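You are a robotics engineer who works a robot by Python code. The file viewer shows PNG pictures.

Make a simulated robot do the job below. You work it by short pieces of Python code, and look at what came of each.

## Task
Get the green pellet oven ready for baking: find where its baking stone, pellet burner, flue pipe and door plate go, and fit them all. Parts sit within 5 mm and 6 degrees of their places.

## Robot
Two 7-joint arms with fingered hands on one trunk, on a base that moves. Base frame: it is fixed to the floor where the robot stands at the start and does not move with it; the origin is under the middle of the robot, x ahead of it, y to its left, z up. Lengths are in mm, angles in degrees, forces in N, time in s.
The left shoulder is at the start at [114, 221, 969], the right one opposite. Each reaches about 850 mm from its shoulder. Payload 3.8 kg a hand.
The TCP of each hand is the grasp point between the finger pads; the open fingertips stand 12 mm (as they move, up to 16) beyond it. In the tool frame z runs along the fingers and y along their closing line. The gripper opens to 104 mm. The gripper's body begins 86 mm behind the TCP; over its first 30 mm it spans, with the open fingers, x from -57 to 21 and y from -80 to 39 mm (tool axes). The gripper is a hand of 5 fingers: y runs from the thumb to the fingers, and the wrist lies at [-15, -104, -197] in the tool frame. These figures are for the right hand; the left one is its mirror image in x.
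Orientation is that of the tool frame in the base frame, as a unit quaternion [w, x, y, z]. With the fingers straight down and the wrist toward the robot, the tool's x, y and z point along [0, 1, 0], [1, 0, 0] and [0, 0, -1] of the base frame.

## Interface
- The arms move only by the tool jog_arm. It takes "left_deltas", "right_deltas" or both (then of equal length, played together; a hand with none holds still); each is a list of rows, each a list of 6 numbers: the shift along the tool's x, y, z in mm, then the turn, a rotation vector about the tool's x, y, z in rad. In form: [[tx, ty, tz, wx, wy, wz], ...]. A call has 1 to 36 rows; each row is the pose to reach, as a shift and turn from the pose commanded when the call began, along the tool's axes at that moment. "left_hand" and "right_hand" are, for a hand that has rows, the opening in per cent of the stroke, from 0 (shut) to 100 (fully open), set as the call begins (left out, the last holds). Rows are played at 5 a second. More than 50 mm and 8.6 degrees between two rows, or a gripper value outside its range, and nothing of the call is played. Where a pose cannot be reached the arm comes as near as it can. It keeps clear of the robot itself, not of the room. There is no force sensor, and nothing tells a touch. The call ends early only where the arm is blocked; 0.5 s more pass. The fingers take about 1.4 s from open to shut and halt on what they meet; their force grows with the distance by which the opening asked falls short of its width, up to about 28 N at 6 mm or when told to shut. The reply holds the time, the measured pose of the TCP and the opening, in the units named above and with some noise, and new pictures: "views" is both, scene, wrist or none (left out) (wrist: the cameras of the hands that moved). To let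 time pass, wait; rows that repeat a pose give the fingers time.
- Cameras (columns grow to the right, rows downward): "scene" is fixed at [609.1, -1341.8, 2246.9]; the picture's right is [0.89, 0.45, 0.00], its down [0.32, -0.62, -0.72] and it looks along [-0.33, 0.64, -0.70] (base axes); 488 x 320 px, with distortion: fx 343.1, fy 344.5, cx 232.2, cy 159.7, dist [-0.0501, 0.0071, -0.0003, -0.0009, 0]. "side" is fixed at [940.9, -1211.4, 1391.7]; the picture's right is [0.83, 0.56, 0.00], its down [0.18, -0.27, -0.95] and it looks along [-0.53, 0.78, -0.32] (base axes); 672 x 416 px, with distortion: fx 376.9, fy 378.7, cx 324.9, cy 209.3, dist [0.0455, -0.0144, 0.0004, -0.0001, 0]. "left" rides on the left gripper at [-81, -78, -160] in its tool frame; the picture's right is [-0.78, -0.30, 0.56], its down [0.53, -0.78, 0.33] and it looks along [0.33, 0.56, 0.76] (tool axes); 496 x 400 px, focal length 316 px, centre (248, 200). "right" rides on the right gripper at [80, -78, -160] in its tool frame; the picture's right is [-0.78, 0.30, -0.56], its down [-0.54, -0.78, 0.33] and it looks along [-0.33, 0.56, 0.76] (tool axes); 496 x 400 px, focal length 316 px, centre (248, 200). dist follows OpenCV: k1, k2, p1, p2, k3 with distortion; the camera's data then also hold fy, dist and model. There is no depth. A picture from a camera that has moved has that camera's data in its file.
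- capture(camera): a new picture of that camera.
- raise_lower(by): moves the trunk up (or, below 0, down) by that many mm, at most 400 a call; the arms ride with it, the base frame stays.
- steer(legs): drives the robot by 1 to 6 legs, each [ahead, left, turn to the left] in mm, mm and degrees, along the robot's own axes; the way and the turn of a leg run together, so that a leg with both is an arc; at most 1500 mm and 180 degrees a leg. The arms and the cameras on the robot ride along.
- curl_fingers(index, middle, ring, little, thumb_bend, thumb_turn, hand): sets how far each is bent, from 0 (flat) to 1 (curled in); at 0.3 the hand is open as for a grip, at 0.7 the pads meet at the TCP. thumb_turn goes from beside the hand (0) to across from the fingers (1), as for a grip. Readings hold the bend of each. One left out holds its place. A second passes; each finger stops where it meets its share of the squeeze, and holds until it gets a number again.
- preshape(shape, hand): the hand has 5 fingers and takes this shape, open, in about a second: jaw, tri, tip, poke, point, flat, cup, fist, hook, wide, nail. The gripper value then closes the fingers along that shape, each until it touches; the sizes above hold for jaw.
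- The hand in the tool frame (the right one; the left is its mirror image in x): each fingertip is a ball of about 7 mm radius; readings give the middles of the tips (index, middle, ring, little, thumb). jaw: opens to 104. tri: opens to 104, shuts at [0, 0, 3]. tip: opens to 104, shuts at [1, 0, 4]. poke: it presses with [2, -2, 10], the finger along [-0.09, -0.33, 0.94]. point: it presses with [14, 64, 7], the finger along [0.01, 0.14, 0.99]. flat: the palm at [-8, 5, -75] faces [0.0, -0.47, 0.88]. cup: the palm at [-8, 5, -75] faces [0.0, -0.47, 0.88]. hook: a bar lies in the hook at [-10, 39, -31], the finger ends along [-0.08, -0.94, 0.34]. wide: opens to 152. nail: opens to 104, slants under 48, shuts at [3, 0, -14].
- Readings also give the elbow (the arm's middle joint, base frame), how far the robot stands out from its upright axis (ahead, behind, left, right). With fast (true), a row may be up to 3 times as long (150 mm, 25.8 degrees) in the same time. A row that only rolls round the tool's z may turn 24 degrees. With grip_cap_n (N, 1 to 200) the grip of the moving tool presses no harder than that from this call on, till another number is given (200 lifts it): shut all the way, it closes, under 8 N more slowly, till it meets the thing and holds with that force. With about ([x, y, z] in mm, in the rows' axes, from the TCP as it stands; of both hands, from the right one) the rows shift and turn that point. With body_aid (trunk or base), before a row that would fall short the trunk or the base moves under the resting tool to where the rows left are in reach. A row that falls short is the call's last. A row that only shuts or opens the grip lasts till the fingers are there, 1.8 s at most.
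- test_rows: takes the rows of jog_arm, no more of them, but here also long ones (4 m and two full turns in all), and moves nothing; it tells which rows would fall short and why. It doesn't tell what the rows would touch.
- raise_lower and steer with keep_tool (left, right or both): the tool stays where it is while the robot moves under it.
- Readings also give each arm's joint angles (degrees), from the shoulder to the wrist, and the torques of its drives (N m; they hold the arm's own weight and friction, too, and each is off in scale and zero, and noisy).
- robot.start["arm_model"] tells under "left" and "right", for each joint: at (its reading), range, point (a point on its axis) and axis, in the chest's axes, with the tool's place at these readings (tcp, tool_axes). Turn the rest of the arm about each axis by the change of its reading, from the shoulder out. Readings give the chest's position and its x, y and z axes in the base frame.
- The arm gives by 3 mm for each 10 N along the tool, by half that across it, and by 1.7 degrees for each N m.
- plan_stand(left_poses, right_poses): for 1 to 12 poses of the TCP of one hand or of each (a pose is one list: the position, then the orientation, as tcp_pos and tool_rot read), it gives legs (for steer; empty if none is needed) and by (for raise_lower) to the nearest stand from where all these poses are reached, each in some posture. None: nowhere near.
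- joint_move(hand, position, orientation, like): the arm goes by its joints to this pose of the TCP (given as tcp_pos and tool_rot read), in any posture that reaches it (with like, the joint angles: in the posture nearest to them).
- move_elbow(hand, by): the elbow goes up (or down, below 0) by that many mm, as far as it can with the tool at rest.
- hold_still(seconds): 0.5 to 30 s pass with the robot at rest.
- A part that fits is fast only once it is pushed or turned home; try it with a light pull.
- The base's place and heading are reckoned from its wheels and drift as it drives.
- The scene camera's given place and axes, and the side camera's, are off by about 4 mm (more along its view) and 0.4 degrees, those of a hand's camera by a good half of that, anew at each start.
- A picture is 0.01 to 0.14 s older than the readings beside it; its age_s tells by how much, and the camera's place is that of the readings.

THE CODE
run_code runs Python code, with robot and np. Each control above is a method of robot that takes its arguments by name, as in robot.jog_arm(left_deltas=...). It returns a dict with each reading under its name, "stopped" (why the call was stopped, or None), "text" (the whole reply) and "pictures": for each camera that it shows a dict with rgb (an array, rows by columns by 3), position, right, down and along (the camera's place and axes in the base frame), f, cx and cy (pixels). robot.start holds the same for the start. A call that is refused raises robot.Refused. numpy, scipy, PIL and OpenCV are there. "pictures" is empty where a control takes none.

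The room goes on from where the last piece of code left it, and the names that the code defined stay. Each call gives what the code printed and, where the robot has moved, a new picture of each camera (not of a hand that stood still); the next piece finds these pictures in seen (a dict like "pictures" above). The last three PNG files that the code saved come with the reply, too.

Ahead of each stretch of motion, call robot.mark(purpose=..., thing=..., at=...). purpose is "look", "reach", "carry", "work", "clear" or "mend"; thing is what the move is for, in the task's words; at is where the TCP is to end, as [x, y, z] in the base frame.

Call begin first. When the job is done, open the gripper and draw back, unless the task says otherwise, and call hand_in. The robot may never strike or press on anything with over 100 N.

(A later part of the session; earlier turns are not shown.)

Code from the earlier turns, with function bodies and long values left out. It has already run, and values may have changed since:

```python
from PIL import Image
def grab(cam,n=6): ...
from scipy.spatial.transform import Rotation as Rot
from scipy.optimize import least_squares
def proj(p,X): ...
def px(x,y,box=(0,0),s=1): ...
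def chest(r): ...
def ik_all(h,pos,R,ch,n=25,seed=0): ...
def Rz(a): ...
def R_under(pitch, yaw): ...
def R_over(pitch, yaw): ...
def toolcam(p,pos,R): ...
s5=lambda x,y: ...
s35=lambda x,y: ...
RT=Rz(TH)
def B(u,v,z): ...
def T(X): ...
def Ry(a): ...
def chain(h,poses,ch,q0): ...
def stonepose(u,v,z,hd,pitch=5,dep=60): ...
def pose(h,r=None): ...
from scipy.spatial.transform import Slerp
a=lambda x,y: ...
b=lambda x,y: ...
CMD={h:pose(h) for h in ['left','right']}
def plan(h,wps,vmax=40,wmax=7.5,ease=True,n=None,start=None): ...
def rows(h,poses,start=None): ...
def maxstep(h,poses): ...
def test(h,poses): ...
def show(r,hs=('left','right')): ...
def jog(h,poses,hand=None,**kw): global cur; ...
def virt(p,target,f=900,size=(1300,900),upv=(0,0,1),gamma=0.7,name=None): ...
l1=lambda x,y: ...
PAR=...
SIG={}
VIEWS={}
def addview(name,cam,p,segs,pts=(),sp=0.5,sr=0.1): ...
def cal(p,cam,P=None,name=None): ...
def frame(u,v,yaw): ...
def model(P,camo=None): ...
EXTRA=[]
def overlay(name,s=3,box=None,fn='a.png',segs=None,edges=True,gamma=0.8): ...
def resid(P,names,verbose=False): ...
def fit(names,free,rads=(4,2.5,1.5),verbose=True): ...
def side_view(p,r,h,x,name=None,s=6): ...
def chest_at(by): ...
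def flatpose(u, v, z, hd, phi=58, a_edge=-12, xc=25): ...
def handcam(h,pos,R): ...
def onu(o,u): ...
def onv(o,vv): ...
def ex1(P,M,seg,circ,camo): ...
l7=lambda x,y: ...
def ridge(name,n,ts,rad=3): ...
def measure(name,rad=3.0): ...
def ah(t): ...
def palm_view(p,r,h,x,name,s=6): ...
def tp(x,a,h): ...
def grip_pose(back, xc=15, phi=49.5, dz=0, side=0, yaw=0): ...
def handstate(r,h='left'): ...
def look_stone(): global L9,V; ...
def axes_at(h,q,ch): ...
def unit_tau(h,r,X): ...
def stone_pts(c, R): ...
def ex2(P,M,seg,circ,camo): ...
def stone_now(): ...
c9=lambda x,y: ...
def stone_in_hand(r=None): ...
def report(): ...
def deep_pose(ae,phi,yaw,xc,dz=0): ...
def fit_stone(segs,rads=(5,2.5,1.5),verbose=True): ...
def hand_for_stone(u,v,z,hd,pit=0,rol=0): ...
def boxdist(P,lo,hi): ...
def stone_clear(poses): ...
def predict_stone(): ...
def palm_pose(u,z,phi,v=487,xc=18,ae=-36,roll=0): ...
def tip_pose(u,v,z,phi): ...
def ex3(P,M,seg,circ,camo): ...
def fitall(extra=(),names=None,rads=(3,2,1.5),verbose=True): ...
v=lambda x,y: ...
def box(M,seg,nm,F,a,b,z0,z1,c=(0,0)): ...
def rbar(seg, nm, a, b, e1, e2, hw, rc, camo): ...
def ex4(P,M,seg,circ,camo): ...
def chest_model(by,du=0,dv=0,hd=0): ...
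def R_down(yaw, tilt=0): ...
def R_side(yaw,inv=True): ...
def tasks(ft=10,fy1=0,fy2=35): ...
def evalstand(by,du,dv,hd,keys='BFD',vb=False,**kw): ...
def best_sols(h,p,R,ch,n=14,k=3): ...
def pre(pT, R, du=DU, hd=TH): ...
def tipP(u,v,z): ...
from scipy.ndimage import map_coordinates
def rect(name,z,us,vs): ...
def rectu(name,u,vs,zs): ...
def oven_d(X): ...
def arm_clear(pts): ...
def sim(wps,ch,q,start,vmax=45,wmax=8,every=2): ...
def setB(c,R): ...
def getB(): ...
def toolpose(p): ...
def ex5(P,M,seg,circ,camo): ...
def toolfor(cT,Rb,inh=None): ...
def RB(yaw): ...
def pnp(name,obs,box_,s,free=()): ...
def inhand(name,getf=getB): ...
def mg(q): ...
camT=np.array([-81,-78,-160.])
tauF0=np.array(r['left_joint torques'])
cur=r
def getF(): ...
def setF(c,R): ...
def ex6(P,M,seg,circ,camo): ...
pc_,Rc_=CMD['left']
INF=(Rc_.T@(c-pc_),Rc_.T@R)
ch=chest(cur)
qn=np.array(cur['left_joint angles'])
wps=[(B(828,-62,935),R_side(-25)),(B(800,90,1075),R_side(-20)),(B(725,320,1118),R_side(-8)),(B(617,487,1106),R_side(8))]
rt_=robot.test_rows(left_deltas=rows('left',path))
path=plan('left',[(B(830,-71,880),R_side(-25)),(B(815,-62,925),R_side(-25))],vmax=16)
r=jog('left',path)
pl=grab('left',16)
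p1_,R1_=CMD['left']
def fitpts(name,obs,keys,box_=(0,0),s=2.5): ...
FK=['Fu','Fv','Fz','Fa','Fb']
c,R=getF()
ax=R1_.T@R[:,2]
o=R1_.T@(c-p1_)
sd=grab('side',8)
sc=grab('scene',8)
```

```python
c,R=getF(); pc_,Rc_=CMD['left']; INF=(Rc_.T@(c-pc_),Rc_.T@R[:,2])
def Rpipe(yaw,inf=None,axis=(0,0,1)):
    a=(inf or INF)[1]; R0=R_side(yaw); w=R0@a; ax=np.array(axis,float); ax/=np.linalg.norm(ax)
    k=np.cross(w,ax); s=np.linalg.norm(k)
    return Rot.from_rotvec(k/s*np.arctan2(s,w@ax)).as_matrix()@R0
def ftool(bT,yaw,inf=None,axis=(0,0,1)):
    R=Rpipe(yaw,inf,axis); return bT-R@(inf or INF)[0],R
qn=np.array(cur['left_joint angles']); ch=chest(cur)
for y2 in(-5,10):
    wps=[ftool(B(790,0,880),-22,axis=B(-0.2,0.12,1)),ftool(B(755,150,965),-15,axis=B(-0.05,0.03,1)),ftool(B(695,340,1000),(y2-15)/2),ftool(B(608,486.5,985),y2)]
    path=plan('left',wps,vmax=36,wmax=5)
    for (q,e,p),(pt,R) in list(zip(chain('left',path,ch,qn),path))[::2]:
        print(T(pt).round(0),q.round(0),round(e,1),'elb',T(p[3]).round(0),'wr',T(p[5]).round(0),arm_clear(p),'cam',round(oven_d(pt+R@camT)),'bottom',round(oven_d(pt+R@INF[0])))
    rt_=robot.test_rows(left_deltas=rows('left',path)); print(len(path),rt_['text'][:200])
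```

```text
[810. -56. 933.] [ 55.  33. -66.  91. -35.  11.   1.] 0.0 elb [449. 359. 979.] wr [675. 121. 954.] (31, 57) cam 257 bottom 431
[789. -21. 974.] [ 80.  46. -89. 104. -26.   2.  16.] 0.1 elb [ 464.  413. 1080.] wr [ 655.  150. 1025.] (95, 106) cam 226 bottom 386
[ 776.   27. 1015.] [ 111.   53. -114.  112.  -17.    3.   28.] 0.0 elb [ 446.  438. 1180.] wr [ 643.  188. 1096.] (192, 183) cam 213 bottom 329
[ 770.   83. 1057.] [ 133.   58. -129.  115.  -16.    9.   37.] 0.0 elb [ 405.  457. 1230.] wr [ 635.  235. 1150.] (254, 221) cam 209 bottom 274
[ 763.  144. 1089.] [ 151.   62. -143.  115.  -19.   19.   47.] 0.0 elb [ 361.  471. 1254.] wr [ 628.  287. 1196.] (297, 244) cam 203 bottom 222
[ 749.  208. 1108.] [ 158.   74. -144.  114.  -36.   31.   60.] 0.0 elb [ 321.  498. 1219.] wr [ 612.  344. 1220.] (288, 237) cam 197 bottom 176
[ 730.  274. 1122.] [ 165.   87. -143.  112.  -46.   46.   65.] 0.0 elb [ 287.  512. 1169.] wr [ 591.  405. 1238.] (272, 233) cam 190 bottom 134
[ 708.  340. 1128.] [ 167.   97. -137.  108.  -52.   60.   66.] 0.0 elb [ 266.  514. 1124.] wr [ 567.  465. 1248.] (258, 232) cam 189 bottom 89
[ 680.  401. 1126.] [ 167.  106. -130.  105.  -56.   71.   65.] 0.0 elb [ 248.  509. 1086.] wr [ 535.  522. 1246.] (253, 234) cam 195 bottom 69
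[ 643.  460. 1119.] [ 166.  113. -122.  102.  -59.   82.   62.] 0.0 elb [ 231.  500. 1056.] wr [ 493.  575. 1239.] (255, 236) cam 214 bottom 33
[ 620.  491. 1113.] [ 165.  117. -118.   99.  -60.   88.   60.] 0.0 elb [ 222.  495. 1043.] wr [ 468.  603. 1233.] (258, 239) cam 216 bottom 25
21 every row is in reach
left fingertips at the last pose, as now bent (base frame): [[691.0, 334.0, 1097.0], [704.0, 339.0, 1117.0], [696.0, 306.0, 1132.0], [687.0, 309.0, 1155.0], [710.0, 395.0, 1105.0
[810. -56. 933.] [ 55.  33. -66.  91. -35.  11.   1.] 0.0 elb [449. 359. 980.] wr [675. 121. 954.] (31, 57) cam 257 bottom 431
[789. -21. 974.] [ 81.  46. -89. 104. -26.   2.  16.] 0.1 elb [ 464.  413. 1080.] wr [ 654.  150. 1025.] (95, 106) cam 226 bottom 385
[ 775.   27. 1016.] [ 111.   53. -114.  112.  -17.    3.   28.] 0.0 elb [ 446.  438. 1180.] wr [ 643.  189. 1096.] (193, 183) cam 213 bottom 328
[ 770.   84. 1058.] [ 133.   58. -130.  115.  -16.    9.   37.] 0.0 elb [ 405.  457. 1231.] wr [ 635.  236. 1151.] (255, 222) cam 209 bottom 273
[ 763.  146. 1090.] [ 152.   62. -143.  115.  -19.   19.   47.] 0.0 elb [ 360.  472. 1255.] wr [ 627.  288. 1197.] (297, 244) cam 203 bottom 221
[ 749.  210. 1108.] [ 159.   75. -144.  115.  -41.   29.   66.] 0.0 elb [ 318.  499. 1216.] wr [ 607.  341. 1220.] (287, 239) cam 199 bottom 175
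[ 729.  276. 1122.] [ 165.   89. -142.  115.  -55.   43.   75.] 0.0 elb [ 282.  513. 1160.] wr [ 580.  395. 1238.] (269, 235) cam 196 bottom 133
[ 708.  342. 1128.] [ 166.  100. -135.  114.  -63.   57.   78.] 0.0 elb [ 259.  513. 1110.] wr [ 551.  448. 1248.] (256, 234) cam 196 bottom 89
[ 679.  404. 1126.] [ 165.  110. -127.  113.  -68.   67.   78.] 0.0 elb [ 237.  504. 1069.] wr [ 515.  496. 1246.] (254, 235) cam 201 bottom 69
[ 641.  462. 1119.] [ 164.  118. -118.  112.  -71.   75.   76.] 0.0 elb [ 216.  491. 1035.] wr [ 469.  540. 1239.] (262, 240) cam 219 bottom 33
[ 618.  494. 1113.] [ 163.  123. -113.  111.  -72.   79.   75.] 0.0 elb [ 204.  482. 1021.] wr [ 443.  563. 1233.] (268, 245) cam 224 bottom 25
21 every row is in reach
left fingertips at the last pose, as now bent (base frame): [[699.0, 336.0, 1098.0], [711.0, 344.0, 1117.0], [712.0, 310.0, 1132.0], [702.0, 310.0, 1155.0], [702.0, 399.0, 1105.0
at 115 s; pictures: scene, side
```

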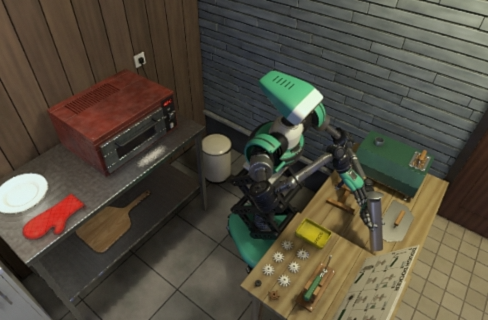

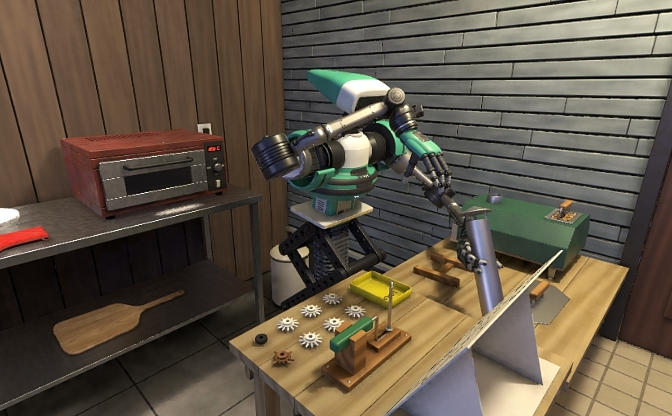

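```python
def Rmix(yaw,s): return Slerp([0,1],Rot.from_matrix([R_side(yaw),Rpipe(yaw)]))(s).as_matrix()
for y2 in(-5,8):
    wps=[(B(795,-10,1005),Rmix(-27,0)),(B(772,120,1090),Rmix(-25,0.05)),(B(720,310,1128),Rmix(-16,0.35)),ftool(B(608,486.5,985),y2)]
    path=plan('left',wps,vmax=36,wmax=4)
    for (q,e,p),(pt,R) in list(zip(chain('left',path,ch,qn),path))[::2]:
        print(T(pt).round(0),q.round(0),round(e,1),'elb',T(p[3]).round(0),'wr',T(p[5]).round(0),arm_clear(p),'cam',round(oven_d(pt+R@camT)),'bottom',round(oven_d(pt+R@INF[0])))
    rt_=robot.test_rows(left_deltas=rows('left',path)); print(len(path),rt_['text'][:200])
```

```text
[812. -57. 936.] [ 53.  32. -63.  90. -35.  13.  -2.] 0.0 elb [446. 354. 971.] wr [678. 122. 951.] (31, 56) cam 258 bottom 434
[799. -26. 987.] [ 60.  42. -66.  99. -33.  12.   6.] 0.0 elb [ 443.  396. 1009.] wr [ 669.  156. 1002.] (48, 59) cam 227 bottom 404
[ 789.   22. 1034.] [ 65.  52. -66. 106. -31.  14.  12.] 0.0 elb [ 426.  435. 1047.] wr [ 659.  203. 1050.] (87, 86) cam 196 bottom 359
[ 779.   81. 1073.] [ 67.  63. -63. 111. -28.  19.  16.] 0.0 elb [ 393.  469. 1077.] wr [ 647.  260. 1092.] (132, 118) cam 172 bottom 308
[ 767.  143. 1097.] [ 66.  73. -59. 113. -23.  24.  17.] 0.0 elb [ 353.  493. 1102.] wr [ 630.  317. 1122.] (178, 145) cam 146 bottom 256
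[ 751.  208. 1115.] [ 67.  84. -56. 114. -18.  30.  19.] 0.0 elb [ 306.  510. 1132.] wr [ 606.  374. 1151.] (232, 163) cam 132 bottom 203
[ 731.  275. 1126.] [ 67.  94. -56. 113. -13.  37.  19.] 0.0 elb [ 261.  515. 1160.] wr [ 580.  432. 1174.] (284, 176) cam 127 bottom 155
[ 709.  339. 1128.] [ 68. 103. -56. 110. -11.  44.  21.] 0.0 elb [ 225.  512. 1181.] wr [ 553.  485. 1192.] (326, 194) cam 132 bottom 102
[ 679.  400. 1126.] [ 66. 110. -56. 107. -12.  52.  26.] 0.0 elb [ 194.  504. 1202.] wr [ 522.  534. 1212.] (362, 223) cam 162 bottom 69
[ 642.  459. 1119.] [ 65. 116. -57. 102. -13.  60.  28.] 0.0 elb [ 170.  494. 1219.] wr [ 488.  579. 1228.] (393, 256) cam 202 bottom 36
[ 620.  491. 1113.] [ 64. 119. -58.  99. -14.  64.  29.] 0.0 elb [ 159.  489. 1228.] wr [ 468.  603. 1233.] (406, 271) cam 216 bottom 25
21 every row is in reach
left fingertips at the last pose, as now bent (base frame): [[691.0, 334.0, 1097.0], [704.0, 339.0, 1117.0], [696.0, 306.0, 1132.0], [687.0, 309.0, 1155.0], [710.0, 395.0, 1105.0
[812. -57. 936.] [ 53.  32. -63.  90. -35.  13.  -2.] 0.0 elb [446. 354. 971.] wr [678. 122. 951.] (31, 56) cam 258 bottom 434
[799. -25. 987.] [ 60.  42. -66.  99. -33.  12.   6.] 0.0 elb [ 443.  396. 1009.] wr [ 669.  156. 1002.] (48, 59) cam 227 bottom 403
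[ 789.   22. 1034.] [ 65.  52. -66. 106. -31.  14.  12.] 0.0 elb [ 426.  435. 1047.] wr [ 659.  204. 1051.] (88, 86) cam 196 bottom 359
[ 779.   81. 1073.] [ 67.  63. -63. 111. -28.  19.  16.] 0.0 elb [ 392.  469. 1077.] wr [ 646.  261. 1093.] (132, 118) cam 172 bottom 308
[ 767.  144. 1097.] [ 66.  73. -58. 113. -23.  24.  17.] 0.0 elb [ 352.  494. 1103.] wr [ 630.  319. 1122.] (179, 146) cam 145 bottom 255
[ 750.  212. 1115.] [ 66.  85. -56. 114. -17.  30.  18.] 0.0 elb [ 303.  510. 1134.] wr [ 605.  379. 1151.] (236, 163) cam 131 bottom 200
[ 730.  279. 1126.] [ 67.  95. -56. 113. -12.  37.  18.] 0.0 elb [ 259.  515. 1162.] wr [ 578.  436. 1174.] (288, 176) cam 125 bottom 151
[ 711.  336. 1128.] [ 67. 103. -57. 112. -10.  42.  20.] 0.0 elb [ 223.  512. 1183.] wr [ 551.  480. 1190.] (328, 192) cam 131 bottom 104
[ 688.  387. 1127.] [ 67. 111. -57. 111. -10.  44.  25.] 0.0 elb [ 191.  503. 1203.] wr [ 520.  513. 1205.] (366, 214) cam 154 bottom 74
[ 662.  433. 1124.] [ 65. 118. -57. 110. -11.  46.  29.] 0.0 elb [ 164.  492. 1222.] wr [ 490.  540. 1219.] (399, 239) cam 184 bottom 68
[ 634.  474. 1118.] [ 64. 124. -58. 110. -11.  48.  32.] 0.0 elb [ 142.  478. 1241.] wr [ 461.  560. 1229.] (428, 263) cam 212 bottom 30
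[ 618.  493. 1113.] [ 63. 127. -58. 110. -12.  48.  34.] 0.0 elb [ 132.  469. 1250.] wr [ 445.  569. 1233.] (441, 274) cam 223 bottom 25
23 every row is in reach
left fingertips at the last pose, as now bent (base frame): [[698.0, 336.0, 1098.0], [710.0, 343.0, 1117.0], [710.0, 309.0, 1132.0], [700.0, 310.0, 1155.0], [703.0, 399.0, 1105.0
at 115 s; pictures: scene, side
```

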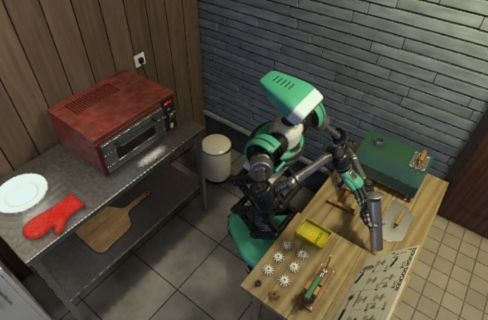

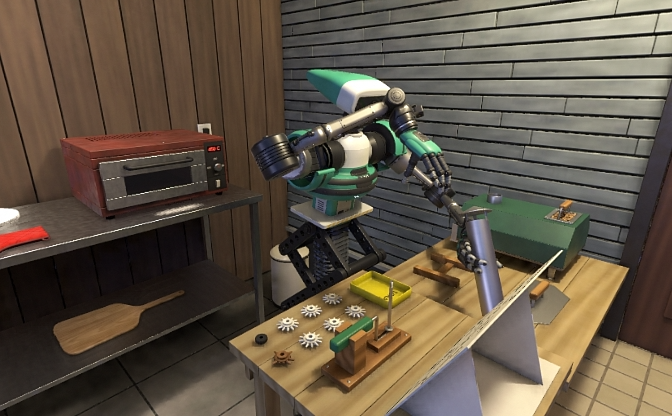

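```python
path=plan('left',wps[:2],vmax=30,wmax=4)
r=jog('left',path); print(r['left_bend'],r['left_fingertips'])
def measF(name,segs=None,rads=(8,4,2,1.5)):
    global INF
    pl=grab('left',16); addview(name,'left',pl,segs or VIEWS['L29']['segs'])
    p1_,R1_=CMD['left']; a=R1_@INF[1]; setF(p1_+R1_@INF[0],np.stack([a,a,a],1))
    overlay(name,s=2.5,fn='a.png',gamma=0.6,edges=False)
    fit([name],FK,rads=rads)
    overlay(name,s=2.5,fn='b.png',gamma=0.6)
    c,R=getF(); new=(R1_.T@(c-p1_),R1_.T@R[:,2]); print('old',INF[0],INF[1]*100,'new',new[0],new[1]*100); return new
new=measF('L30')
```

```text
t 118.1 stopped None
left T [ 770.2  119.4 1091.5] err [-1.8 -0.6  1.5] [-0.1 -0.3 -0.3] open 49.4 q [65.3, 69.1, -58.6, 112.5, -24.0, 22.9, 15.1] tau [13.73, 4.38, 10.41, 1.39, 0.89, -0.68, 0.0] elbT [ 367.2  483.9 1091.5]
[0.44, 0.52, 0.3, 0.3, 0.38, 0.97] [[-9.8, 37.6, 6.9], [12.0, 26.7, 7.8], [27.1, 59.8, 0.7], [43.1, 58.6, -19.4], [-7.6, -26.7, 6.0]]
L30  Fr:0.1/0.4 Fl:0.1/0.3 Fl:-0.2/0.8 Fn:-0.1/0.2
Fu=810.79(0.6) Fv=84.40(0.6) Fz=972.11(0.2) Fa=-15.55(0.4) Fb=-23.35(0.4)
old [-115.3   15.6   54.1] [ 86.2  -7.9 -50.1] new [-116.5   16.4   53.3] [ 87.   -7.4 -48.8]
at 118 s; pictures: scene, left, side, a.png, b.png
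```

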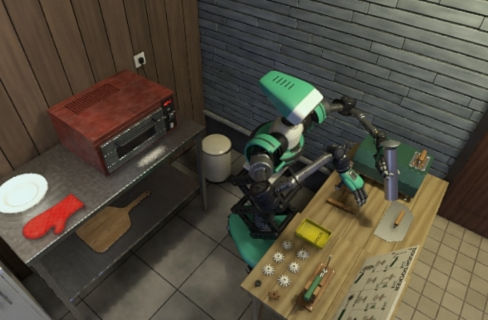

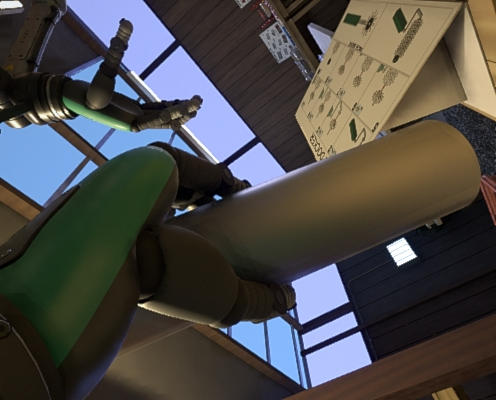

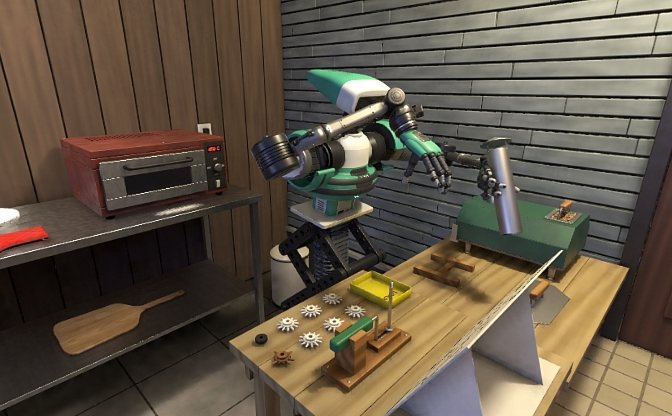

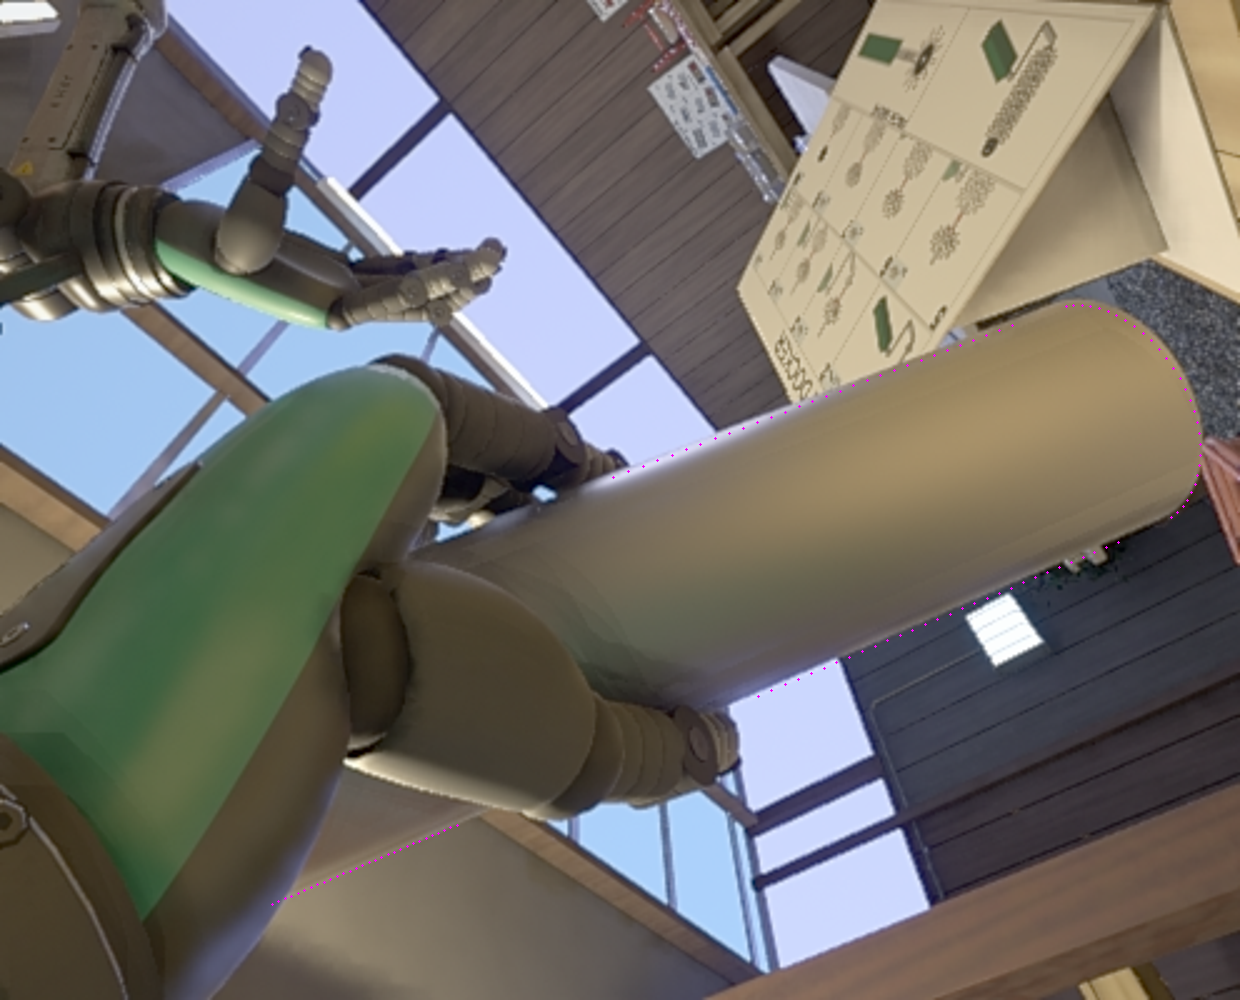

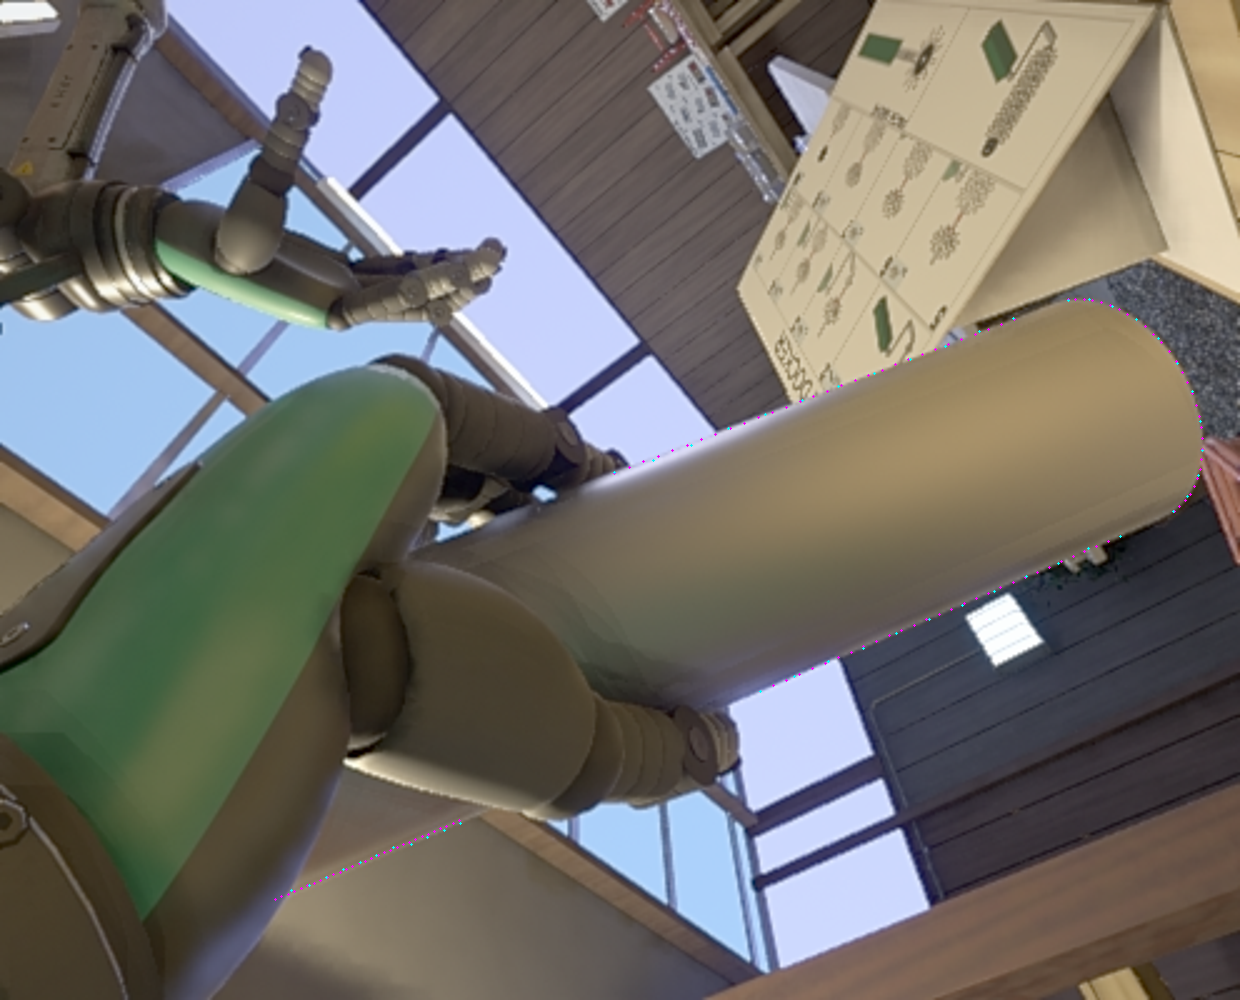

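```python
INF=((INF[0]+new[0])/2,(INF[1]+new[1])/np.linalg.norm(INF[1]+new[1]))
t=np.linspace(0,2*np.pi,37); ringc=lambda z:B(608.2,486.5,z)+26.8*np.stack([np.cos(t),np.sin(t),0*t],1)
for b_,yw in(((608,486.5,985),6),((608,486.5,972),6),((608,486.5,965),6),((640,420,975),0),((600,420,975),0),((580,440,975),0)):
    pt,R=ftool(B(*b_),yw); hc=handcam('left',pt,R); uv=proj(hc,ringc(959.6)); uv2=proj(hc,ringc(929))
    print(b_,uv.min(0).round(0),uv.max(0).round(0),uv2.min(0).round(0),uv2.max(0).round(0),T(hc['position']).round(0))
```

```text
(608, 486.5, 985) [434. 116.] [508. 195.] [469. 101.] [551. 179.] [ 433.  554. 1128.]
(608, 486.5, 972) [419. 123.] [489. 202.] [455. 107.] [533. 186.] [ 433.  554. 1115.]
(608, 486.5, 965) [410. 127.] [478. 206.] [447. 111.] [523. 189.] [ 433.  554. 1108.]
(640, 420, 975) [529. 157.] [685. 271.] [575. 134.] [746. 245.] [ 473.  506. 1118.]
(600, 420, 975) [490. 208.] [598. 301.] [529. 188.] [648. 278.] [ 433.  506. 1118.]
(580, 440, 975) [453. 201.] [533. 281.] [489. 184.] [577. 262.] [ 413.  526. 1118.]
at 118 s; pictures: none, as the robot has not moved
```

```python
YF=6
wps=[(B(720,310,1128),Rmix(-16,0.35)),ftool(B(622,465,988),YF-2,axis=B(-0.05,0.02,1)),ftool(B(608,486.5,975),YF)]
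path=plan('left',wps,vmax=34,wmax=4)
print([T(p+R@INF[0]).round(0) for p,R in path[-6:]])
rt_=robot.test_rows(left_deltas=rows('left',path)); print(len(path),rt_['text'][:100])
if 'every row' in rt_['text']:
    r=jog('left',path); print(r['left_bend'],r['left_fingertips'])
    new=measF('L31',rads=(4,2,1.5))
    overlay('L31',s=7,box=(356,80,496,230),fn='a.png',gamma=0.7,segs=['co','csl','csr'],edges=False)
    sd=grab('side',16); addview('S31','side',sd,[])
    overlay('S31',s=12,box=(465,130,535,215),fn='c.png',edges=False,segs=['Fl','Fr','csl','csr'])
```

```text
[array([678., 393., 997.]), array([658., 418., 995.]), array([639., 441., 992.]), array([623., 463., 988.]), array([613., 479., 980.]), array([608., 486., 975.])]
16 every row is in reach
left fingertips at the last pose, as now bent (base frame): [[697.0, 336.0, 10
t 121.7 stopped None
left T [ 619.3  494.1 1102.5] err [ 1.   0.6 -0.6] [-0.   0.   0.1] open 49.2 q [59.0, 128.0, -58.8, 108.8, -6.1, 49.4, 27.2] tau [2.76, 11.47, 9.41, -2.75, 1.6, -0.49, 0.02] elbT [ 138.8  468.1 1262. ]
[0.44, 0.52, 0.3, 0.3, 0.38, 0.97] [[-9.8, 37.6, 6.9], [12.0, 26.7, 7.8], [27.1, 59.8, 0.7], [43.1, 58.6, -19.4], [-5.9, -27.3, 6.8]]
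L31  Fr:0.0/0.2 Fl:0.0/0.4 Fl:-0.1/0.1 Fn:-0.1/0.3
Fu=606.64(0.7) Fv=486.34(0.2) Fz=973.31(0.6) Fa=-0.29(0.1) Fb=0.07(0.5)
old [-115.9   16.    53.7] [ 86.6  -7.7 -49.5] new [-118.    16.1   53.3] [ 86.6  -8.2 -49.3]
at 122 s; pictures: scene, left, side, b.png, a.png, c.png
```

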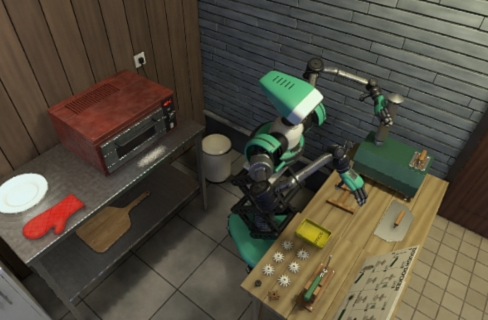

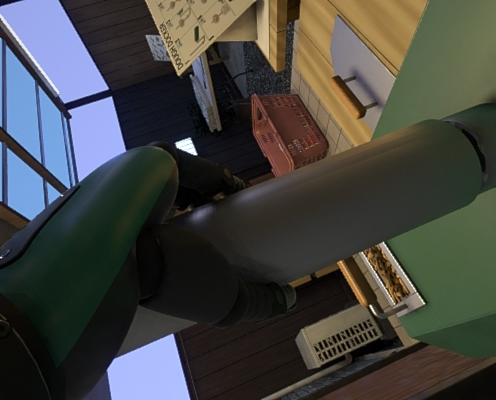

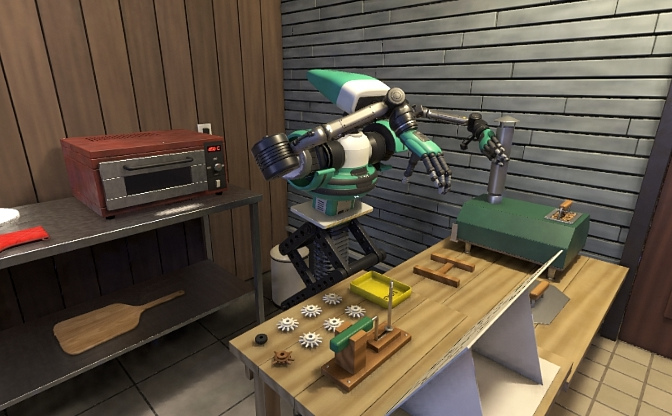

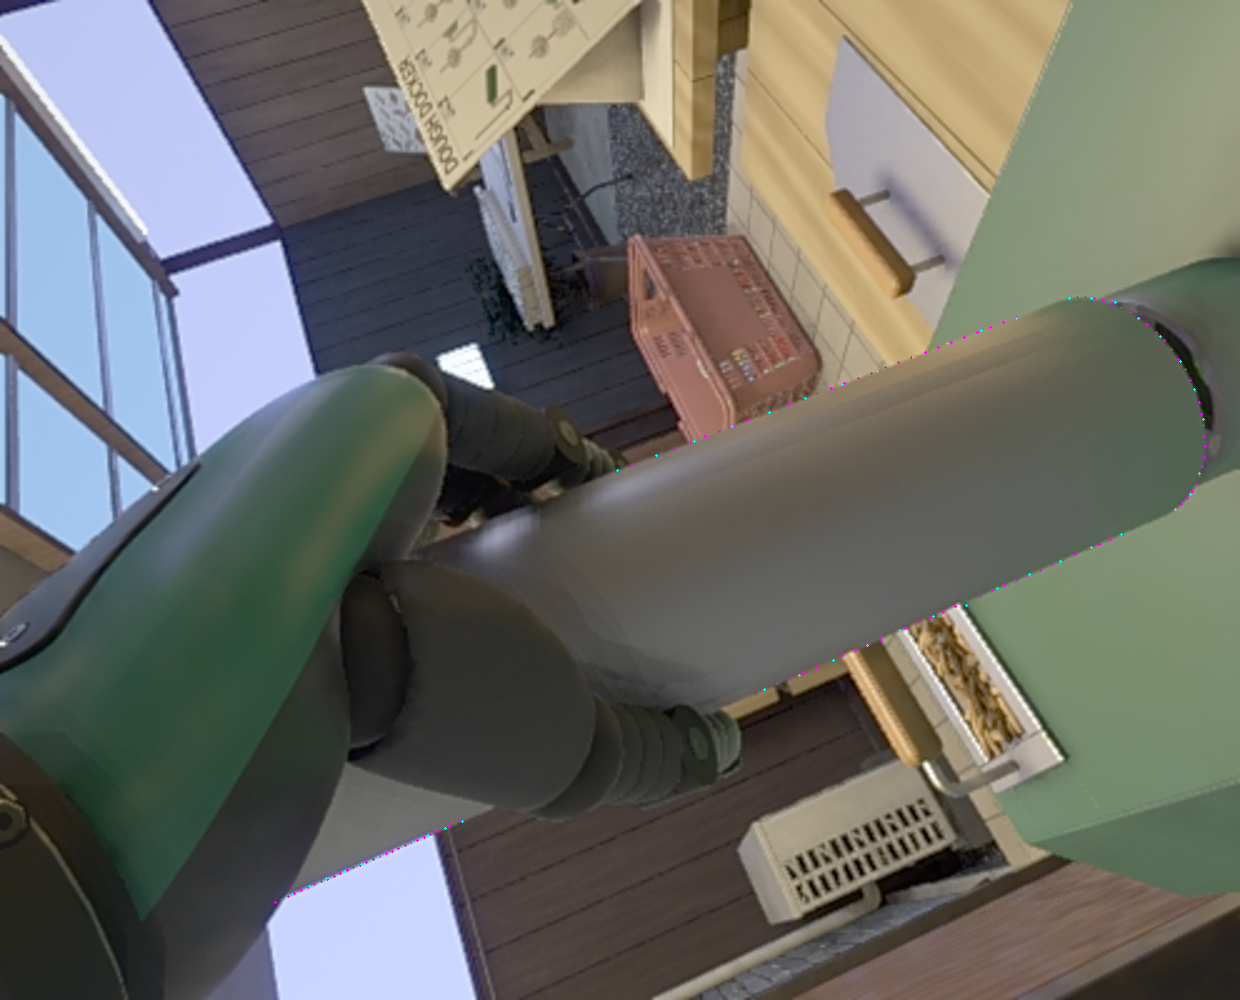

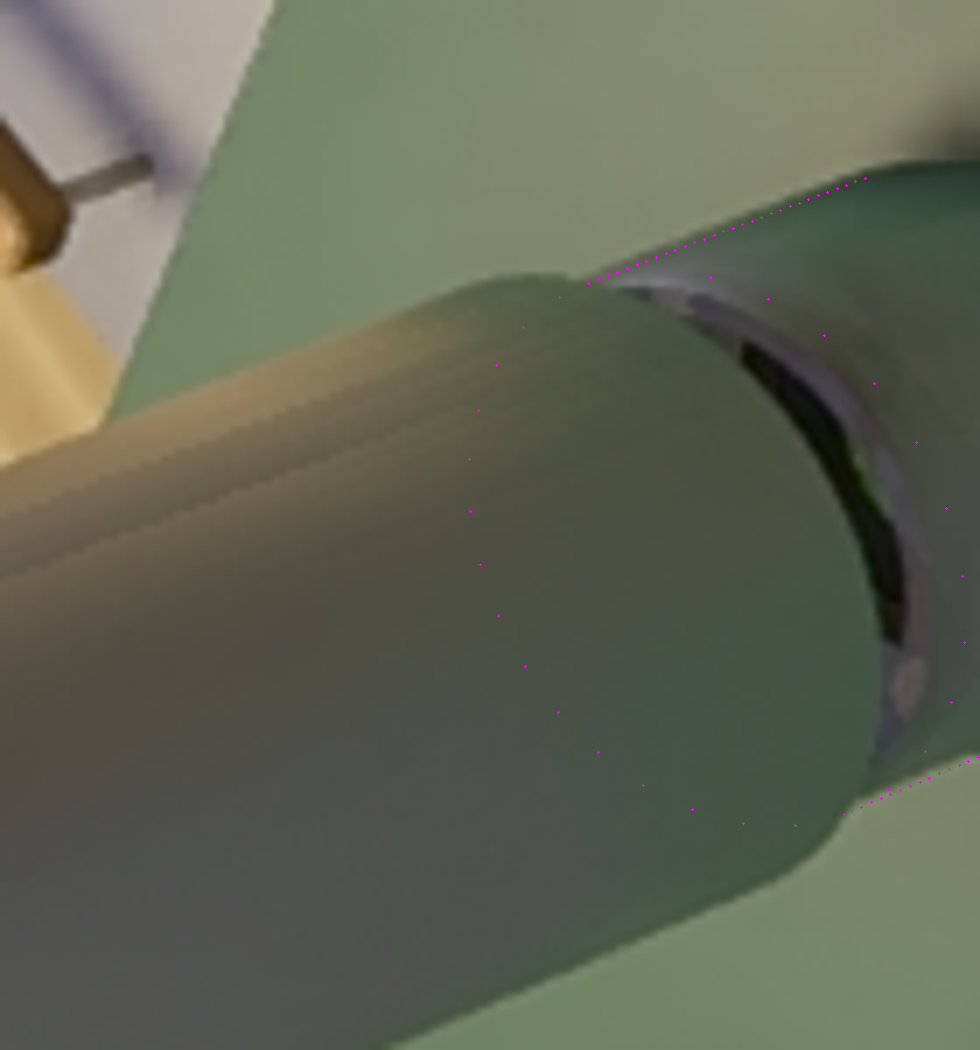

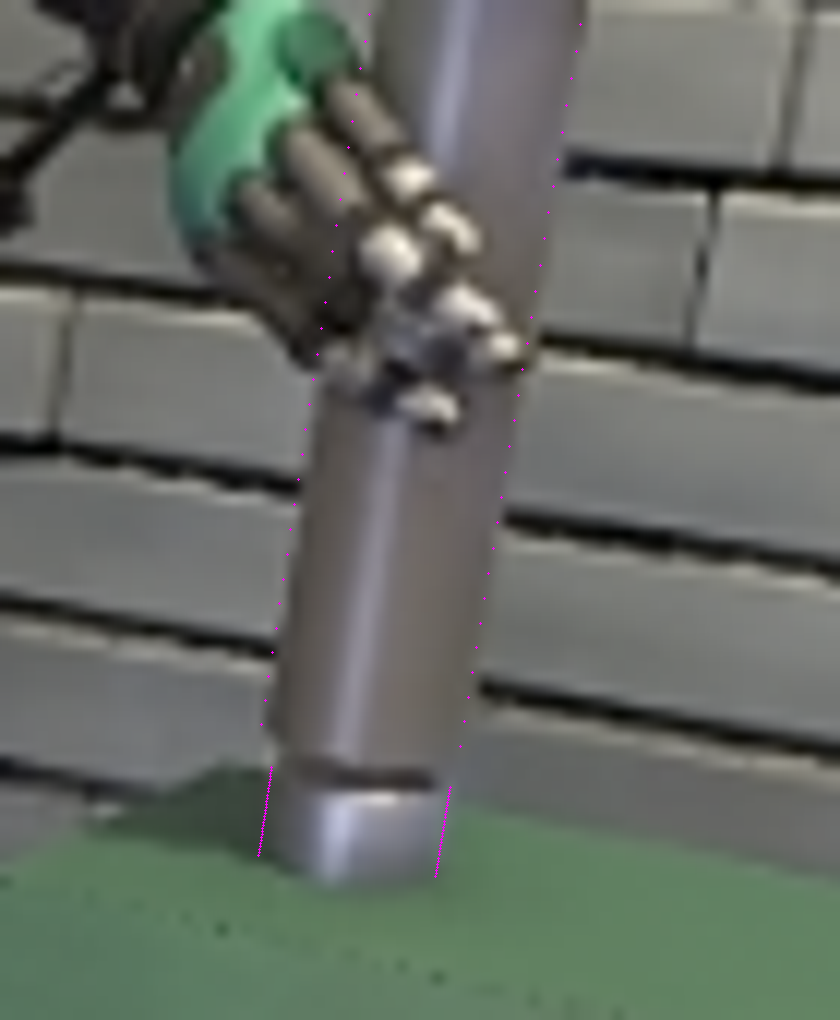

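```python
KEEP3=dict(PAR); INF=new
VIEWS['L31c']=dict(VIEWS['L31']); VIEWS['L31c']['segs']=[('csr',0.15,0.8),('csl',0.25,0.7),('ci',0.39,0.52,2)]
addview('L31c','left',VIEWS['L31']['p'],VIEWS['L31c']['segs'])
for k in('ci','cz','cr'): print(k,PAR[k],SIG.get(k))
sig_bak={k:SIG.pop(k) for k in('cu','ov') if k in SIG}
fit(['L31c'],['cu','ov'],rads=(3,2,1.5)); print('collar',PAR['ou']+PAR['cu'],PAR['ov'])
overlay('L31c',s=7,box=(356,80,496,230),fn='a.png',gamma=0.6,segs=['ci','cb','csl','csr'])
fit(['L31c'],['cu','ov','cr'],rads=(1.5,)); print('collar',PAR['ou']+PAR['cu'],PAR['ov'])
PAR.update(KEEP3); SIG.update(sig_bak)
# side camera: brightness profiles across pipe and collar
ps=cal(VIEWS['S31']['p'],'side'); d=B(608,486.5,0)-np.array([*ps['position'][:2],0]); d/=np.linalg.norm(d); n=np.array([d[1],-d[0],0]); print(T(n))
xs=np.arange(-50,50,0.1); zs=np.arange(1030,915,-0.125)
XX,ZZ=np.meshgrid(xs,zs); X=B(608,486.5,0)+XX[...,None]*n+ZZ[...,None]*np.array([0,0,1.]); uv=proj(ps,X.reshape(-1,3)); im=np.asarray(ps['rgb']).astype(float)
im=np.stack([map_coordinates(im[...,k],[uv[:,1],uv[:,0]],order=3) for k in range(3)],-1).reshape(len(zs),len(xs),3)
im2=im.clip(0,255).astype('uint8').copy()
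for x in(-30,-27,0,27,30): im2[::6,int((x+50)*10)]=(255,255,0)
Image.fromarray(im2).save('b.png')
from scipy.ndimage import gaussian_filter1d
for z0,z1 in((1025,985),(948,933)):
    pr_=im[(zs<z0)&(zs>z1)].mean(0); g=np.linalg.norm(gaussian_filter1d(pr_,10,axis=0,order=1),axis=1)
    a=xs[np.argmax(g*((xs>-37)&(xs<-22)))]; b=xs[np.argmax(g*((xs>22)&(xs<37)))]; print(z0,a,b,(a+b)/2)
```

```text
ci 22.436999408495 (23, 0.5)
cz 959.6306096413109 None
cr 26.798713281125107 None
L31c  csr:-0.1/0.1 csl:0.8/0.0 ci:-0.0/0.7
cu=79.19(0.2) ov=484.80(0.2)
collar 609.3785284525351 484.79808792087084
L31c  csr:0.0/0.1 csl:0.1/0.0 ci:-0.1/0.7
cu=79.24(0.2) ov=484.95(0.2) cr=27.03(0.2)
collar 609.4312566445931 484.952436401672
[0.9 0.3 0. ]
1025 -29.199999999999704 27.800000000001106 -0.6999999999992994
948 -22.099999999999604 28.400000000001114 3.1500000000007553
at 122 s; pictures: a.png, b.png
```

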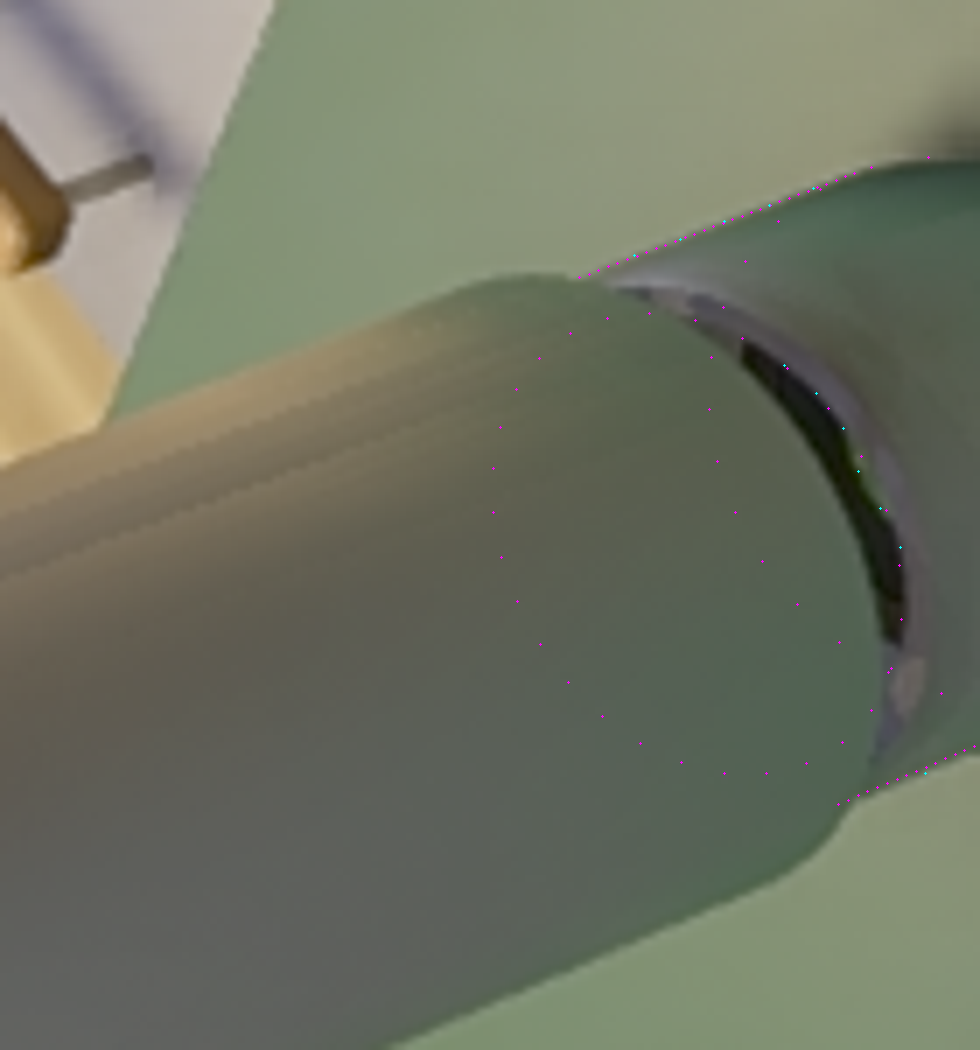

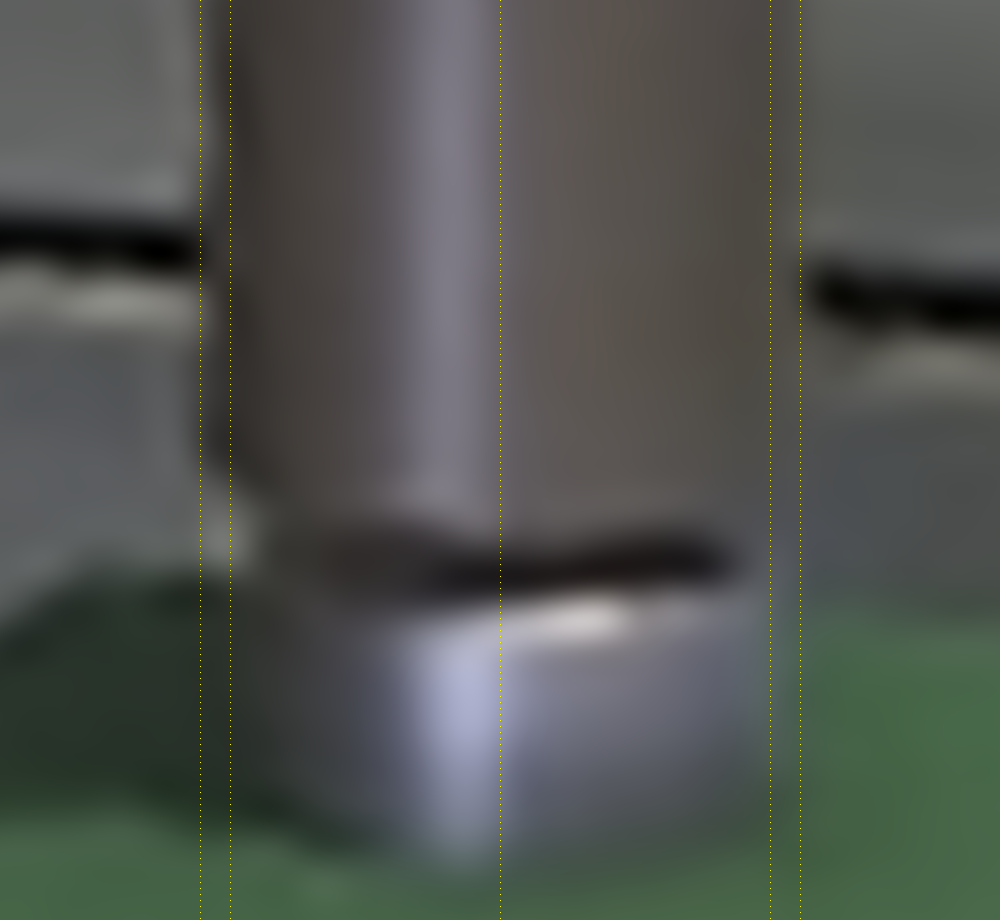

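```python
pH,RH=CMD['left']; dl=B(2.3,-1.2,0); tau2=np.array(cur['left_joint torques'])
path=[(pH+dl*0.7+[0,0,-2],RH)]+[(pH+dl+[0,0,-z],RH) for z in(6,10,13.5,17,20,22.5)]
r=jog('left',path); print(r['left_fingertips'],np.array(r['left_joint torques'])-tau2)
new=measF('L32',segs=[('Fr',0.05,0.5),('Fl',0.05,0.45),('Fl',0.75,0.92),('Fn',0.1,0.9)],rads=(4,2,1.5))
overlay('L32',s=7,box=(356,80,496,230),fn='a.png',gamma=0.7,segs=['csr'],edges=False)
sd=grab('side',16); addview('S32','side',sd,[])
overlay('S32',s=12,box=(465,130,535,215),fn='c.png',edges=False,segs=['Fl'])
```

```text
t 123.6 stopped None
left T [ 621.5  492.5 1085.2] err [0.9 0.2 4.6] [-0.3 -0.2  0.3] open 49.1 q [59.6, 126.7, -61.6, 109.3, -5.8, 47.6, 24.8] tau [-1.86, 9.71, 4.29, -0.75, -0.41, 0.79, 0.15] elbT [ 142.2  470.5 1253.1]
[[-9.4, 37.2, 7.1], [12.7, 27.9, 8.2], [27.1, 59.8, 0.7], [43.1, 58.6, -19.4], [-3.6, -27.3, 5.9]] [-4.6 -1.8 -5.1  2.  -2.   1.3  0.1]
L32  Fr:-0.0/0.2 Fl:-0.0/0.1 Fl:-0.1/0.2 Fn:0.0/0.2
Fu=609.43(0.8) Fv=486.73(0.3) Fz=952.59(0.6) Fa=0.16(0.1) Fb=0.82(0.5)
old [-118.    16.1   53.3] [ 86.6  -8.2 -49.3] new [-116.3   14.5   53.1] [ 87.3  -7.3 -48.2]
at 124 s; pictures: scene, left, side, b.png, a.png, c.png
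```

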